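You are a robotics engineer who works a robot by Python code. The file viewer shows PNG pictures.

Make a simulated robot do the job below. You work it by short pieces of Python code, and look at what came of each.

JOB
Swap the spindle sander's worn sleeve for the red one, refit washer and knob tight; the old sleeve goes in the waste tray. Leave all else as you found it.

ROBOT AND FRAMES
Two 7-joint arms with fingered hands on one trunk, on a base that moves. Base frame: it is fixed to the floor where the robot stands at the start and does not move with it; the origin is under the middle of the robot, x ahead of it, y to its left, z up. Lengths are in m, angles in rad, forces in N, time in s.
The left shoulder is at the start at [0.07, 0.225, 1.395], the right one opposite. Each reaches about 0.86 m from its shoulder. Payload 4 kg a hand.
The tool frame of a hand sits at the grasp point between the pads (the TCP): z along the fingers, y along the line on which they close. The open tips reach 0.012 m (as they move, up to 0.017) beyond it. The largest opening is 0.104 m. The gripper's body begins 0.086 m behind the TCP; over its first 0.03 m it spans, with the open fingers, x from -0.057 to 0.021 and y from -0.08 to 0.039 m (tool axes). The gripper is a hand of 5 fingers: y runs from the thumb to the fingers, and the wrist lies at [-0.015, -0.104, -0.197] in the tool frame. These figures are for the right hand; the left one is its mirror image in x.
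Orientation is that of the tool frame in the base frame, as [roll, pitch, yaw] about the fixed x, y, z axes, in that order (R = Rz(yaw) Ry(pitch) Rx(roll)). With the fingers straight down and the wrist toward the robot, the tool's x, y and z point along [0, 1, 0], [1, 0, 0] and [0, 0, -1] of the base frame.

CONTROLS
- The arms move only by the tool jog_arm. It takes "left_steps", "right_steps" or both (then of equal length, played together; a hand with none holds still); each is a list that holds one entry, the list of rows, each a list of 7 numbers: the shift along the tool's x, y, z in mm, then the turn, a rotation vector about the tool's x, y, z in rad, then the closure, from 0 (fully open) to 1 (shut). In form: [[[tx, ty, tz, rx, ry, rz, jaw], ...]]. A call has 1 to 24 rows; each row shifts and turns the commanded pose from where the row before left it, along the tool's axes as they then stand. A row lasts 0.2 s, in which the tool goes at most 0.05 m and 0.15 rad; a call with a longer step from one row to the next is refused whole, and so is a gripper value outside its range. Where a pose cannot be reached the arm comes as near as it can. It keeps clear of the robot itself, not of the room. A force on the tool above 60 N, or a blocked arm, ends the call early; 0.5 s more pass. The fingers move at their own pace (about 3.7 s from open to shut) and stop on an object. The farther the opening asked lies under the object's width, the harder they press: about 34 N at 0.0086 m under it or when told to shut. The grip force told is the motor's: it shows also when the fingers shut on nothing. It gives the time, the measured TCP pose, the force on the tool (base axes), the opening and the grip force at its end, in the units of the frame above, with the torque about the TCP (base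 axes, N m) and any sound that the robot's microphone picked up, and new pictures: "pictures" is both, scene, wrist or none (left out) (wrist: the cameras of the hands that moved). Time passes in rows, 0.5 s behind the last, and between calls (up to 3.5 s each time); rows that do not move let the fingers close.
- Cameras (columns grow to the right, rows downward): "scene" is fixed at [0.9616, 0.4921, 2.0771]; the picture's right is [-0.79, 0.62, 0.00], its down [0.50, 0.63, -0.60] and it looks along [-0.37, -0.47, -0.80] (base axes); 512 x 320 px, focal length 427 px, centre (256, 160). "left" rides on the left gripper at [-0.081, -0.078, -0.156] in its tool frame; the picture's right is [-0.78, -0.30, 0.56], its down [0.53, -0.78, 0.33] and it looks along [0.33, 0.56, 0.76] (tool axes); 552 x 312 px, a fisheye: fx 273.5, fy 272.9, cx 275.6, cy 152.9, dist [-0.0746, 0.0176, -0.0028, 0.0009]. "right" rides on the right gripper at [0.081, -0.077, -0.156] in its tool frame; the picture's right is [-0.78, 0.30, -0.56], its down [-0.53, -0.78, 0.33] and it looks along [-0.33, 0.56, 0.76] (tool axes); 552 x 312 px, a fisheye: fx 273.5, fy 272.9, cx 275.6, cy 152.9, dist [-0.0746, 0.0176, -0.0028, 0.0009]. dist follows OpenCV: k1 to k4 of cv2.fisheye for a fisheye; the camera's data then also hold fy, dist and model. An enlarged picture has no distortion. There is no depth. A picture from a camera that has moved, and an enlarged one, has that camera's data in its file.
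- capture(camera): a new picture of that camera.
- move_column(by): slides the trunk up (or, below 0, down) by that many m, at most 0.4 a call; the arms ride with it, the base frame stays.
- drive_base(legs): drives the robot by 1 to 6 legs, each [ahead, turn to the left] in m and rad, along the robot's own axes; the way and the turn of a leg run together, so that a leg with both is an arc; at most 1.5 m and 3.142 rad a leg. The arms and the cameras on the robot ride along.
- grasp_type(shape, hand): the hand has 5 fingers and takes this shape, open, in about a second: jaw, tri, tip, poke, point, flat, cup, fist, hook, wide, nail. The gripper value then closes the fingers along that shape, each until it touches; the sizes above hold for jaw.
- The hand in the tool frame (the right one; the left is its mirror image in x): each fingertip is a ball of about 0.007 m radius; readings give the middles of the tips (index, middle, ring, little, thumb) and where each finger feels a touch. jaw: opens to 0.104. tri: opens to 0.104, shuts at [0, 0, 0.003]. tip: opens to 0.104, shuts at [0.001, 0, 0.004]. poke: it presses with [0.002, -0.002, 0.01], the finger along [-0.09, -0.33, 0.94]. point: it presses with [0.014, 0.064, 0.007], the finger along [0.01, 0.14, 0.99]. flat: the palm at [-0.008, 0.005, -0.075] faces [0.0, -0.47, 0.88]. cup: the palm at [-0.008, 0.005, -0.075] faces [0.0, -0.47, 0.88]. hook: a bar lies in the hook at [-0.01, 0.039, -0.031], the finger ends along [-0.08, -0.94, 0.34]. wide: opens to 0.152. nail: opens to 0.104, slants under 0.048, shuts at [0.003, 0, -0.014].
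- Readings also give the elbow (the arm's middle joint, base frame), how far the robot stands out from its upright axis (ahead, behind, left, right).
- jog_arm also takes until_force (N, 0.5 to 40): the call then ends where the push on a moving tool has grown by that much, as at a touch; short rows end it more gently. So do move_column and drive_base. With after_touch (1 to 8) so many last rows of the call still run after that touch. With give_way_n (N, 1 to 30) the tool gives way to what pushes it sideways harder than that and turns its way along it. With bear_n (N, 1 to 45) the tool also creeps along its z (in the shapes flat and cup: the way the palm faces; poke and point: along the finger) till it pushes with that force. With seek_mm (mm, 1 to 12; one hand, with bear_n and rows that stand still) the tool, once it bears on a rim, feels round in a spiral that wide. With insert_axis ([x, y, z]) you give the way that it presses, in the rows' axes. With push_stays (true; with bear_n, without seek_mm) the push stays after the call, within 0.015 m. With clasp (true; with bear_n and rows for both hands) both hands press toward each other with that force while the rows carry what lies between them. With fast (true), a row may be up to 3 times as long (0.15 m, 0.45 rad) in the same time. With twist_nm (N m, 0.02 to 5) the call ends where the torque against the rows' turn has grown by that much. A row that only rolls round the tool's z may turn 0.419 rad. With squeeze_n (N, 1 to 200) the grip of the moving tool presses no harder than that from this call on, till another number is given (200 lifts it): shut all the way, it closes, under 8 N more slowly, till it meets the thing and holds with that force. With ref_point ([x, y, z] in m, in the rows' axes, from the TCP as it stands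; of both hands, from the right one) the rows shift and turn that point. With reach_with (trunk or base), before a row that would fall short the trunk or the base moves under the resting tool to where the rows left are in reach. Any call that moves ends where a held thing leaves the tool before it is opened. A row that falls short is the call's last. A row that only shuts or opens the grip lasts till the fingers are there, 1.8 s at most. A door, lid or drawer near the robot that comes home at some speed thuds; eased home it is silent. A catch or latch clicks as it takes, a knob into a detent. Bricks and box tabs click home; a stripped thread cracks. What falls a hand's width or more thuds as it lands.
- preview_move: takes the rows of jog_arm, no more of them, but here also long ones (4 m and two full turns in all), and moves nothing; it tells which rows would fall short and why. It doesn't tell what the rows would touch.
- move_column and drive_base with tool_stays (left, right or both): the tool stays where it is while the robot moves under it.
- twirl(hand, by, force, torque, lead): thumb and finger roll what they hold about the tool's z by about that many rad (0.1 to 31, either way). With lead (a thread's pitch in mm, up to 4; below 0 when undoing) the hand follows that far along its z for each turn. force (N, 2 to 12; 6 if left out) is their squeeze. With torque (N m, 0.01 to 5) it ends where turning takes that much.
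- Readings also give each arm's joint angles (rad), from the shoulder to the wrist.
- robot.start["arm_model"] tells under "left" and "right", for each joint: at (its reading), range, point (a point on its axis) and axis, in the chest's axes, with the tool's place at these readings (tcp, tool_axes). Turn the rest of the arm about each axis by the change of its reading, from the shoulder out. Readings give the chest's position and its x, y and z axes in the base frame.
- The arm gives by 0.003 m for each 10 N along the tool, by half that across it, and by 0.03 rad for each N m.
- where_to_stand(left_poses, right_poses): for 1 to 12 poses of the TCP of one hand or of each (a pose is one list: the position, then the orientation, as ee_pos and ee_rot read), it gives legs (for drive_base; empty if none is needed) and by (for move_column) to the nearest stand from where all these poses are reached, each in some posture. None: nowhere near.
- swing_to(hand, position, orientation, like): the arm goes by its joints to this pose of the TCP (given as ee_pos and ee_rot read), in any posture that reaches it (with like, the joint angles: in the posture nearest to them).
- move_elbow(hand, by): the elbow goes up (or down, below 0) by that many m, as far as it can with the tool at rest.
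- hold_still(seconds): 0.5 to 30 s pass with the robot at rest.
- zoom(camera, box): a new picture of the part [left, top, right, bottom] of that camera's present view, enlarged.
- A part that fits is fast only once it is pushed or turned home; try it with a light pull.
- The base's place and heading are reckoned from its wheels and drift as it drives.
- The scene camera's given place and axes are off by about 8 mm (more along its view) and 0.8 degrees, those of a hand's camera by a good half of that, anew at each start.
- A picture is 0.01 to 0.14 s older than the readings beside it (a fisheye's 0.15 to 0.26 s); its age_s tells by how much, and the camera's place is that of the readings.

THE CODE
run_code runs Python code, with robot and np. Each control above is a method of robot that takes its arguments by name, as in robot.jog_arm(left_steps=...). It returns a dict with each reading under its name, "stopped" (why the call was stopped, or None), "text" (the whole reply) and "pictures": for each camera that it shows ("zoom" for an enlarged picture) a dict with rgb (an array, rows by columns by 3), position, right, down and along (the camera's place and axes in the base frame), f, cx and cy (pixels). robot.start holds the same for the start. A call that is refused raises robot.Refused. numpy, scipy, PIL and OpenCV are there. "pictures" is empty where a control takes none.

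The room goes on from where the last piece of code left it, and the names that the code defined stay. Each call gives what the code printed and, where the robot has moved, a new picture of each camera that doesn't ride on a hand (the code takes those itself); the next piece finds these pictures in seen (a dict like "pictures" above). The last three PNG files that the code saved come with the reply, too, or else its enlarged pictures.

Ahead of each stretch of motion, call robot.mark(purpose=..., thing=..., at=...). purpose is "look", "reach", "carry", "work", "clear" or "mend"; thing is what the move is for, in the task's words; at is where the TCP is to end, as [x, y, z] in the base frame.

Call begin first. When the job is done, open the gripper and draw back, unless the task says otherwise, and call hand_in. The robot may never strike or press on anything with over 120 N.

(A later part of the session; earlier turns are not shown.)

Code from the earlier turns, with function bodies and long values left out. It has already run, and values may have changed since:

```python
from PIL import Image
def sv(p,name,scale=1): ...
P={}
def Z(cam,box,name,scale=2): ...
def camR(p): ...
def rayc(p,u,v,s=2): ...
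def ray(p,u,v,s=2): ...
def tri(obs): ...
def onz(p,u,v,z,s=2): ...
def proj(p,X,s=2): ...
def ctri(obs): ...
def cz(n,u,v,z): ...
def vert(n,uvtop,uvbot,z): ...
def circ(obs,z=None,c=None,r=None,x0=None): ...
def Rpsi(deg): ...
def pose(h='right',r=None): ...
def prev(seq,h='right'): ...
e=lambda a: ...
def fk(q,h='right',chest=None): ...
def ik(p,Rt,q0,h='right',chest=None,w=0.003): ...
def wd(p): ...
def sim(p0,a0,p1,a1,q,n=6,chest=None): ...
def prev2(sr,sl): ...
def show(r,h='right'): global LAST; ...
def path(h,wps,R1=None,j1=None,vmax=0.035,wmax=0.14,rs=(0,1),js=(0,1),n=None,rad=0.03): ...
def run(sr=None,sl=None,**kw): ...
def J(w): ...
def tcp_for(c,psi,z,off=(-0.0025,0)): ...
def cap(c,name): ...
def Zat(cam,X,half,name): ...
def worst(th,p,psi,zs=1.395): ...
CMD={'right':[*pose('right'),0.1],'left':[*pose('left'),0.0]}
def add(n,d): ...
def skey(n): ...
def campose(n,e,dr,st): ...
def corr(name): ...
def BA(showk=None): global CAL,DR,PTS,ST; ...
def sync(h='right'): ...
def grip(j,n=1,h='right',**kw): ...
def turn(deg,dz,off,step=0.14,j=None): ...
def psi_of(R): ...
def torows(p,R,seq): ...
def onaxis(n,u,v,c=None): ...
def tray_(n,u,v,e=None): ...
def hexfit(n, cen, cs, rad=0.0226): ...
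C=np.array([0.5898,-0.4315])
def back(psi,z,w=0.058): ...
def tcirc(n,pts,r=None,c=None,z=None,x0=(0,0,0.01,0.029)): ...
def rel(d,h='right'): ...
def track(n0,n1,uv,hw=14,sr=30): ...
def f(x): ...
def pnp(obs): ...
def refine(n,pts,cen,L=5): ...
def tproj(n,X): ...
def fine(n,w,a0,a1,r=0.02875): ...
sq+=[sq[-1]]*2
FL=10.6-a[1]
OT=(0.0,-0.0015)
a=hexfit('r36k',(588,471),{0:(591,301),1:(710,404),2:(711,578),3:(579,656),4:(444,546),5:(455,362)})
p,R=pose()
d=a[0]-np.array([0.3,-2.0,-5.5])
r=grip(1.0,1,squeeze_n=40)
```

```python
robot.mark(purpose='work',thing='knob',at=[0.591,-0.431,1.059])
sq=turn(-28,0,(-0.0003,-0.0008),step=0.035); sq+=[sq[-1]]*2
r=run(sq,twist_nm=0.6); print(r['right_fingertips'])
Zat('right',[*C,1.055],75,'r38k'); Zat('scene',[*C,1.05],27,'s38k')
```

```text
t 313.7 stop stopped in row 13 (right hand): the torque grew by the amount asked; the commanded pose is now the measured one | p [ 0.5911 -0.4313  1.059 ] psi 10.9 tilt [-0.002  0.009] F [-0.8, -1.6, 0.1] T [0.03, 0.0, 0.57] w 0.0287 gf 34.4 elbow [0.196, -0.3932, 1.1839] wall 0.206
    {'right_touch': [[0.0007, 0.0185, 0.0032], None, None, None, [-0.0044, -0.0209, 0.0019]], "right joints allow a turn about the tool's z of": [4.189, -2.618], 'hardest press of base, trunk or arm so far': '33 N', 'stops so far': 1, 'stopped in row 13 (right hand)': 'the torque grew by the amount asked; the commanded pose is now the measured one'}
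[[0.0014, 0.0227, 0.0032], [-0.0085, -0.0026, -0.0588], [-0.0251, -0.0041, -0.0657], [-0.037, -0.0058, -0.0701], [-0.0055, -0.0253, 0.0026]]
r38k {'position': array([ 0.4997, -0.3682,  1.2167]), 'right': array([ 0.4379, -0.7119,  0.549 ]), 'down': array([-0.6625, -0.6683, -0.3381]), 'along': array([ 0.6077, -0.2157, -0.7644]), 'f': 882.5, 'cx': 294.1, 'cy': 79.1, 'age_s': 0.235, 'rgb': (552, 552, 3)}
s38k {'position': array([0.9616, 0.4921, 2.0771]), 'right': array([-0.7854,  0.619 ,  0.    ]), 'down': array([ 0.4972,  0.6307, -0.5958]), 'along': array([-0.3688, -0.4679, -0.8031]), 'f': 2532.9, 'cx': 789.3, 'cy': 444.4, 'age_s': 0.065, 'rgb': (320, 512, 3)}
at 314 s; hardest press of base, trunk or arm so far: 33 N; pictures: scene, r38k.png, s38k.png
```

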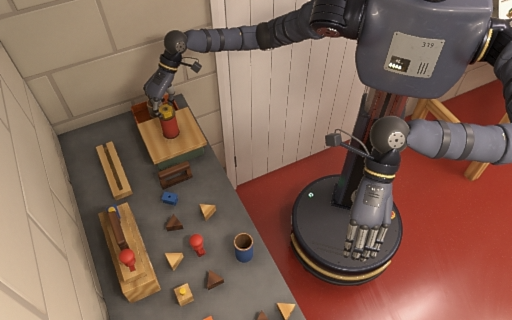

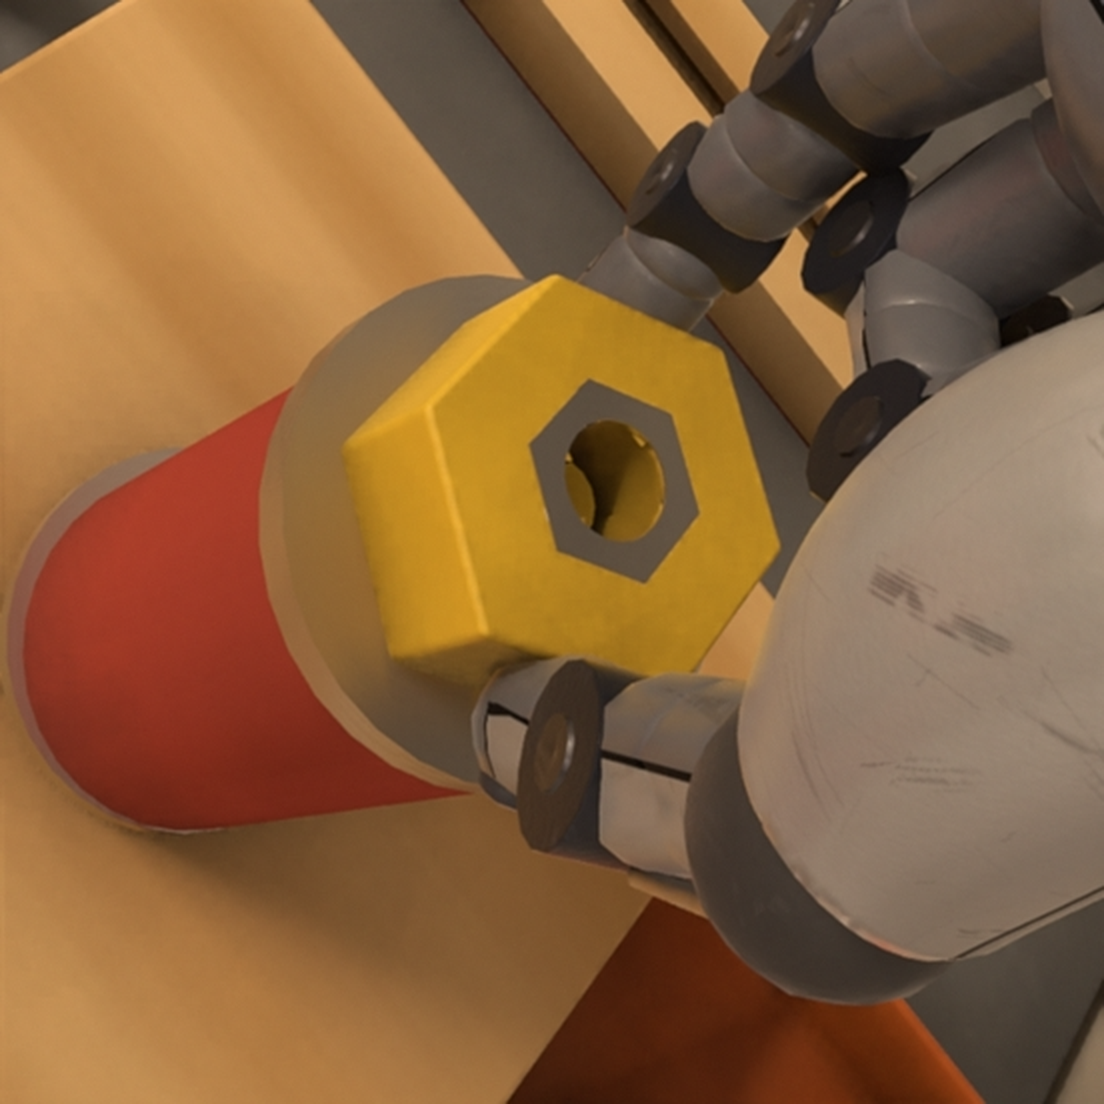

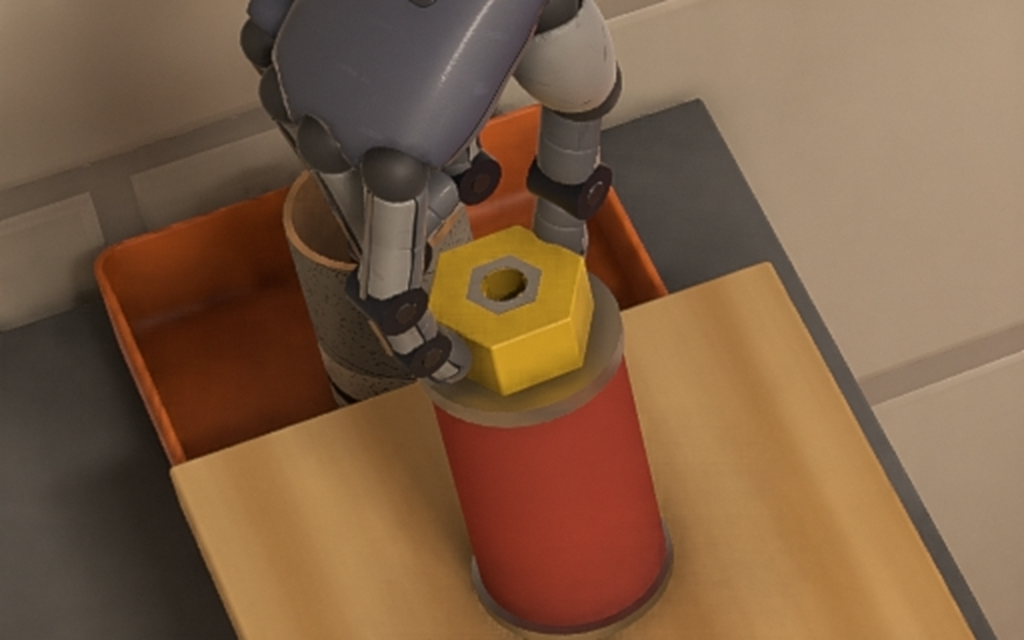

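```python
robot.mark(purpose='clear',thing='knob',at=[0.51,-0.30,1.20])
r=grip(J(0.062),1); p0=CMD['right'][0]
if r['right_gripper_width']>0.052:
    r=run(path('right',[p0+[0,0,0.06],[0.51,-0.30,1.20]],Rpsi(0),0.0,rs=(0.35,1),rad=0.04,vmax=0.028))
show(robot.hold_still(seconds=0.5))
Z('scene',[140,86,200,146],'s_end'); Zat('right',[0.58,-0.47,0.98],85,'r_end')
e_=robot.capture(camera='scene')['pictures']['scene']['rgb']
Image.fromarray(np.hstack([np.asarray(P['scene0']['rgb'])[70:,40:320],np.asarray(e_)[70:,40:320]]).astype(np.uint8)).resize((1400,625),Image.LANCZOS).save('cmp.png')
```

```text
t 315.6 stop None | p [ 0.5909 -0.4308  1.059 ] psi 9.9 tilt [-0.002  0.009] F [-0.6, -0.4, -0.7] T [0.01, 0.01, 0.03] w 0.061 gf 0.1 elbow [0.1966, -0.394, 1.1821] wall 0.206
    {'left_mean force': [-0.14, 0.16, 0.03], 'right_mean force': [0.01, -0.41, 0.09], "right joints allow a turn about the tool's z of": [4.189, -2.618], 'hardest press of base, trunk or arm so far': '33 N', 'stops so far': 1}
t 318.3 stop None | p [ 0.5121 -0.2983  1.2006] psi -1.0 tilt [ 0.005 -0.004] F [0.4, 0.3, 0.4] T [0.02, 0.03, -0.01] w 0.0928 gf 0.0 elbow [0.1902, -0.4041, 1.193] wall 0.194
    {"right joints allow a turn about the tool's z of": [1.047, -2.443], 'hardest press of base, trunk or arm so far': '33 N', 'stops so far': 1}
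t 318.9 stop None | p [ 0.5123 -0.2985  1.2005] psi -1.0 tilt [ 0.005 -0.004] F [0.2, 0.3, -0.6] T [-0.01, -0.02, 0.02] w 0.1037 gf 0.0 elbow [0.1902, -0.4041, 1.193] wall 0.194
    {'left_mean force': [0.29, -0.44, 0.02], 'right_mean force': [-0.19, -0.01, 0.14], 'hardest press of base, trunk or arm so far': '33 N', 'stops so far': 1}
s_end {'position': array([0.9616, 0.4921, 2.0771]), 'right': array([-0.7854,  0.619 ,  0.    ]), 'down': array([ 0.4972,  0.6307, -0.5958]), 'along': array([-0.3688, -0.4679, -0.8031]), 'f': 2279.6, 'cx': 714.7, 'cy': 394.7, 'age_s': 0.097, 'rgb': (320, 512, 3)}
r_end {'position': array([ 0.4351, -0.2173,  1.3572]), 'right': array([ 0.2817, -0.7785,  0.5609]), 'down': array([-0.7845, -0.5235, -0.3326]), 'along': array([ 0.5524, -0.3463, -0.7582]), 'f': 718.8, 'cx': 220.8, 'cy': 15.4, 'age_s': 0.234, 'rgb': (552, 552, 3)}
at 319 s; hardest press of base, trunk or arm so far: 33 N; pictures: scene, s_end.png, r_end.png, cmp.png
```

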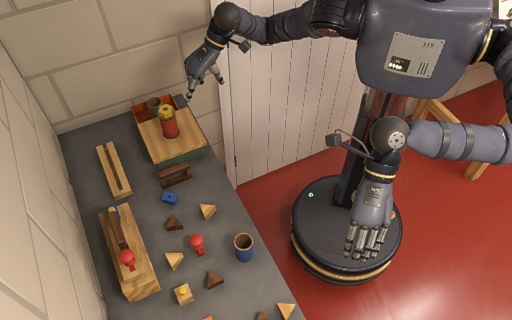

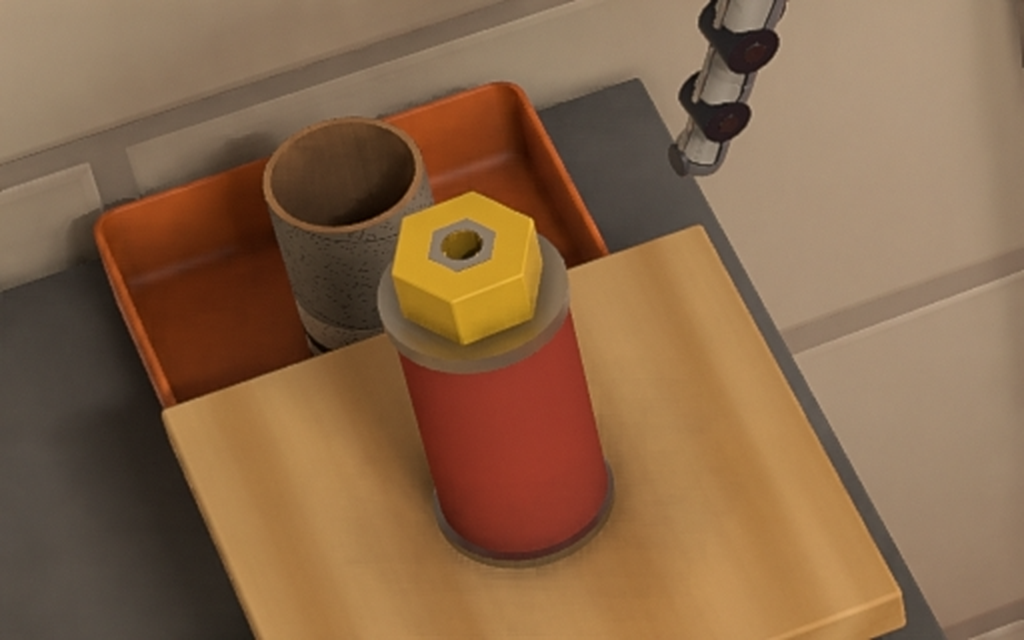

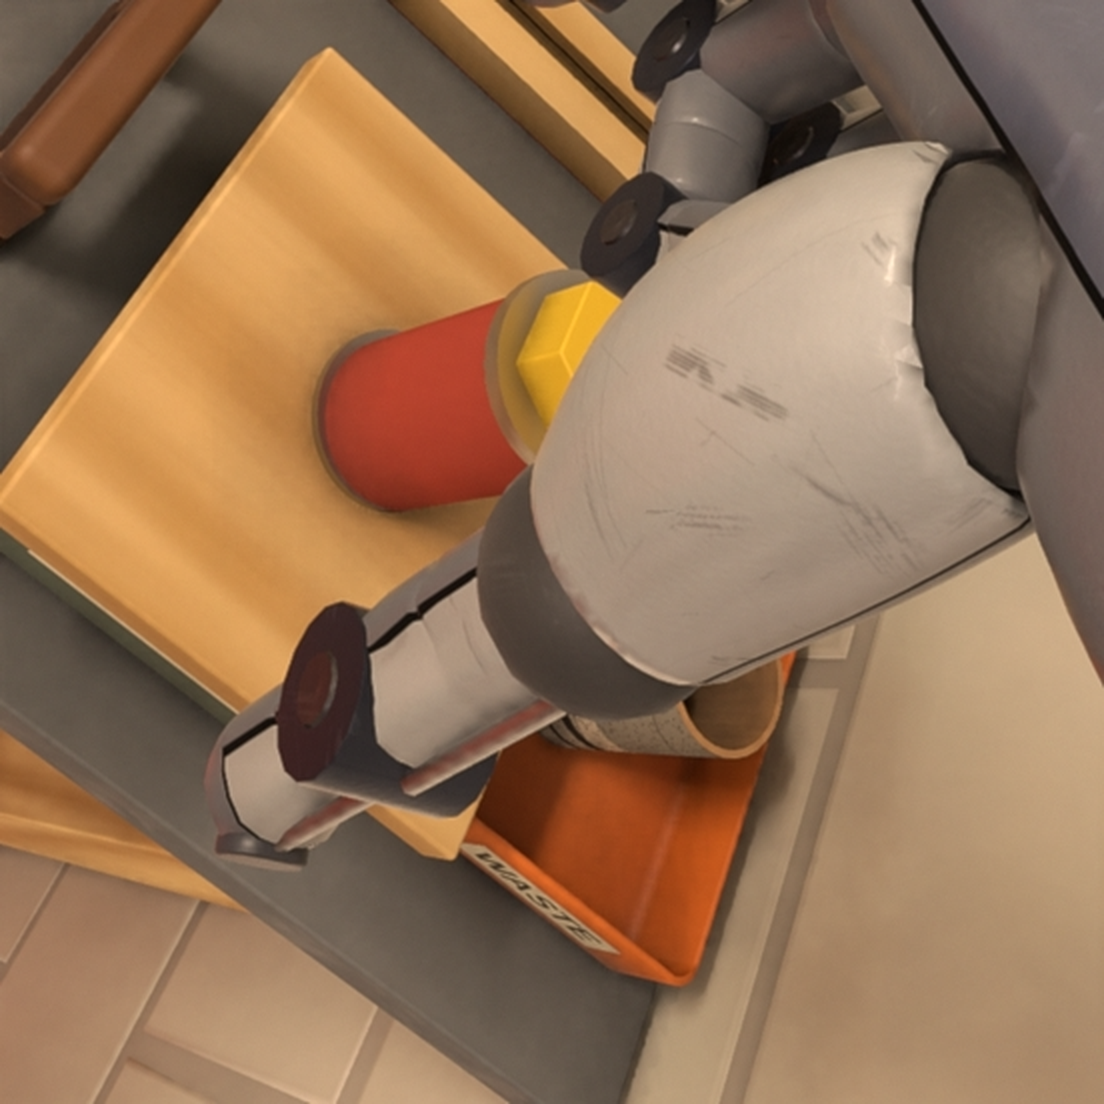

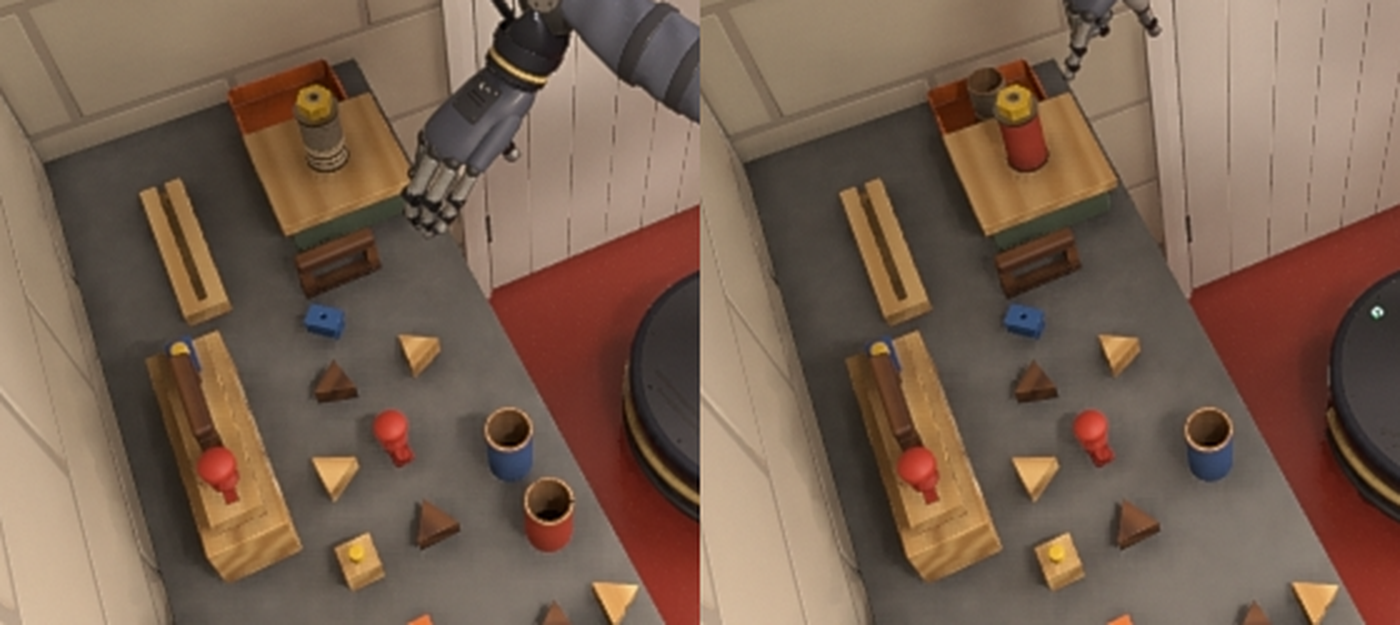

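Request:
hand_in()

```text
Handed in.
```

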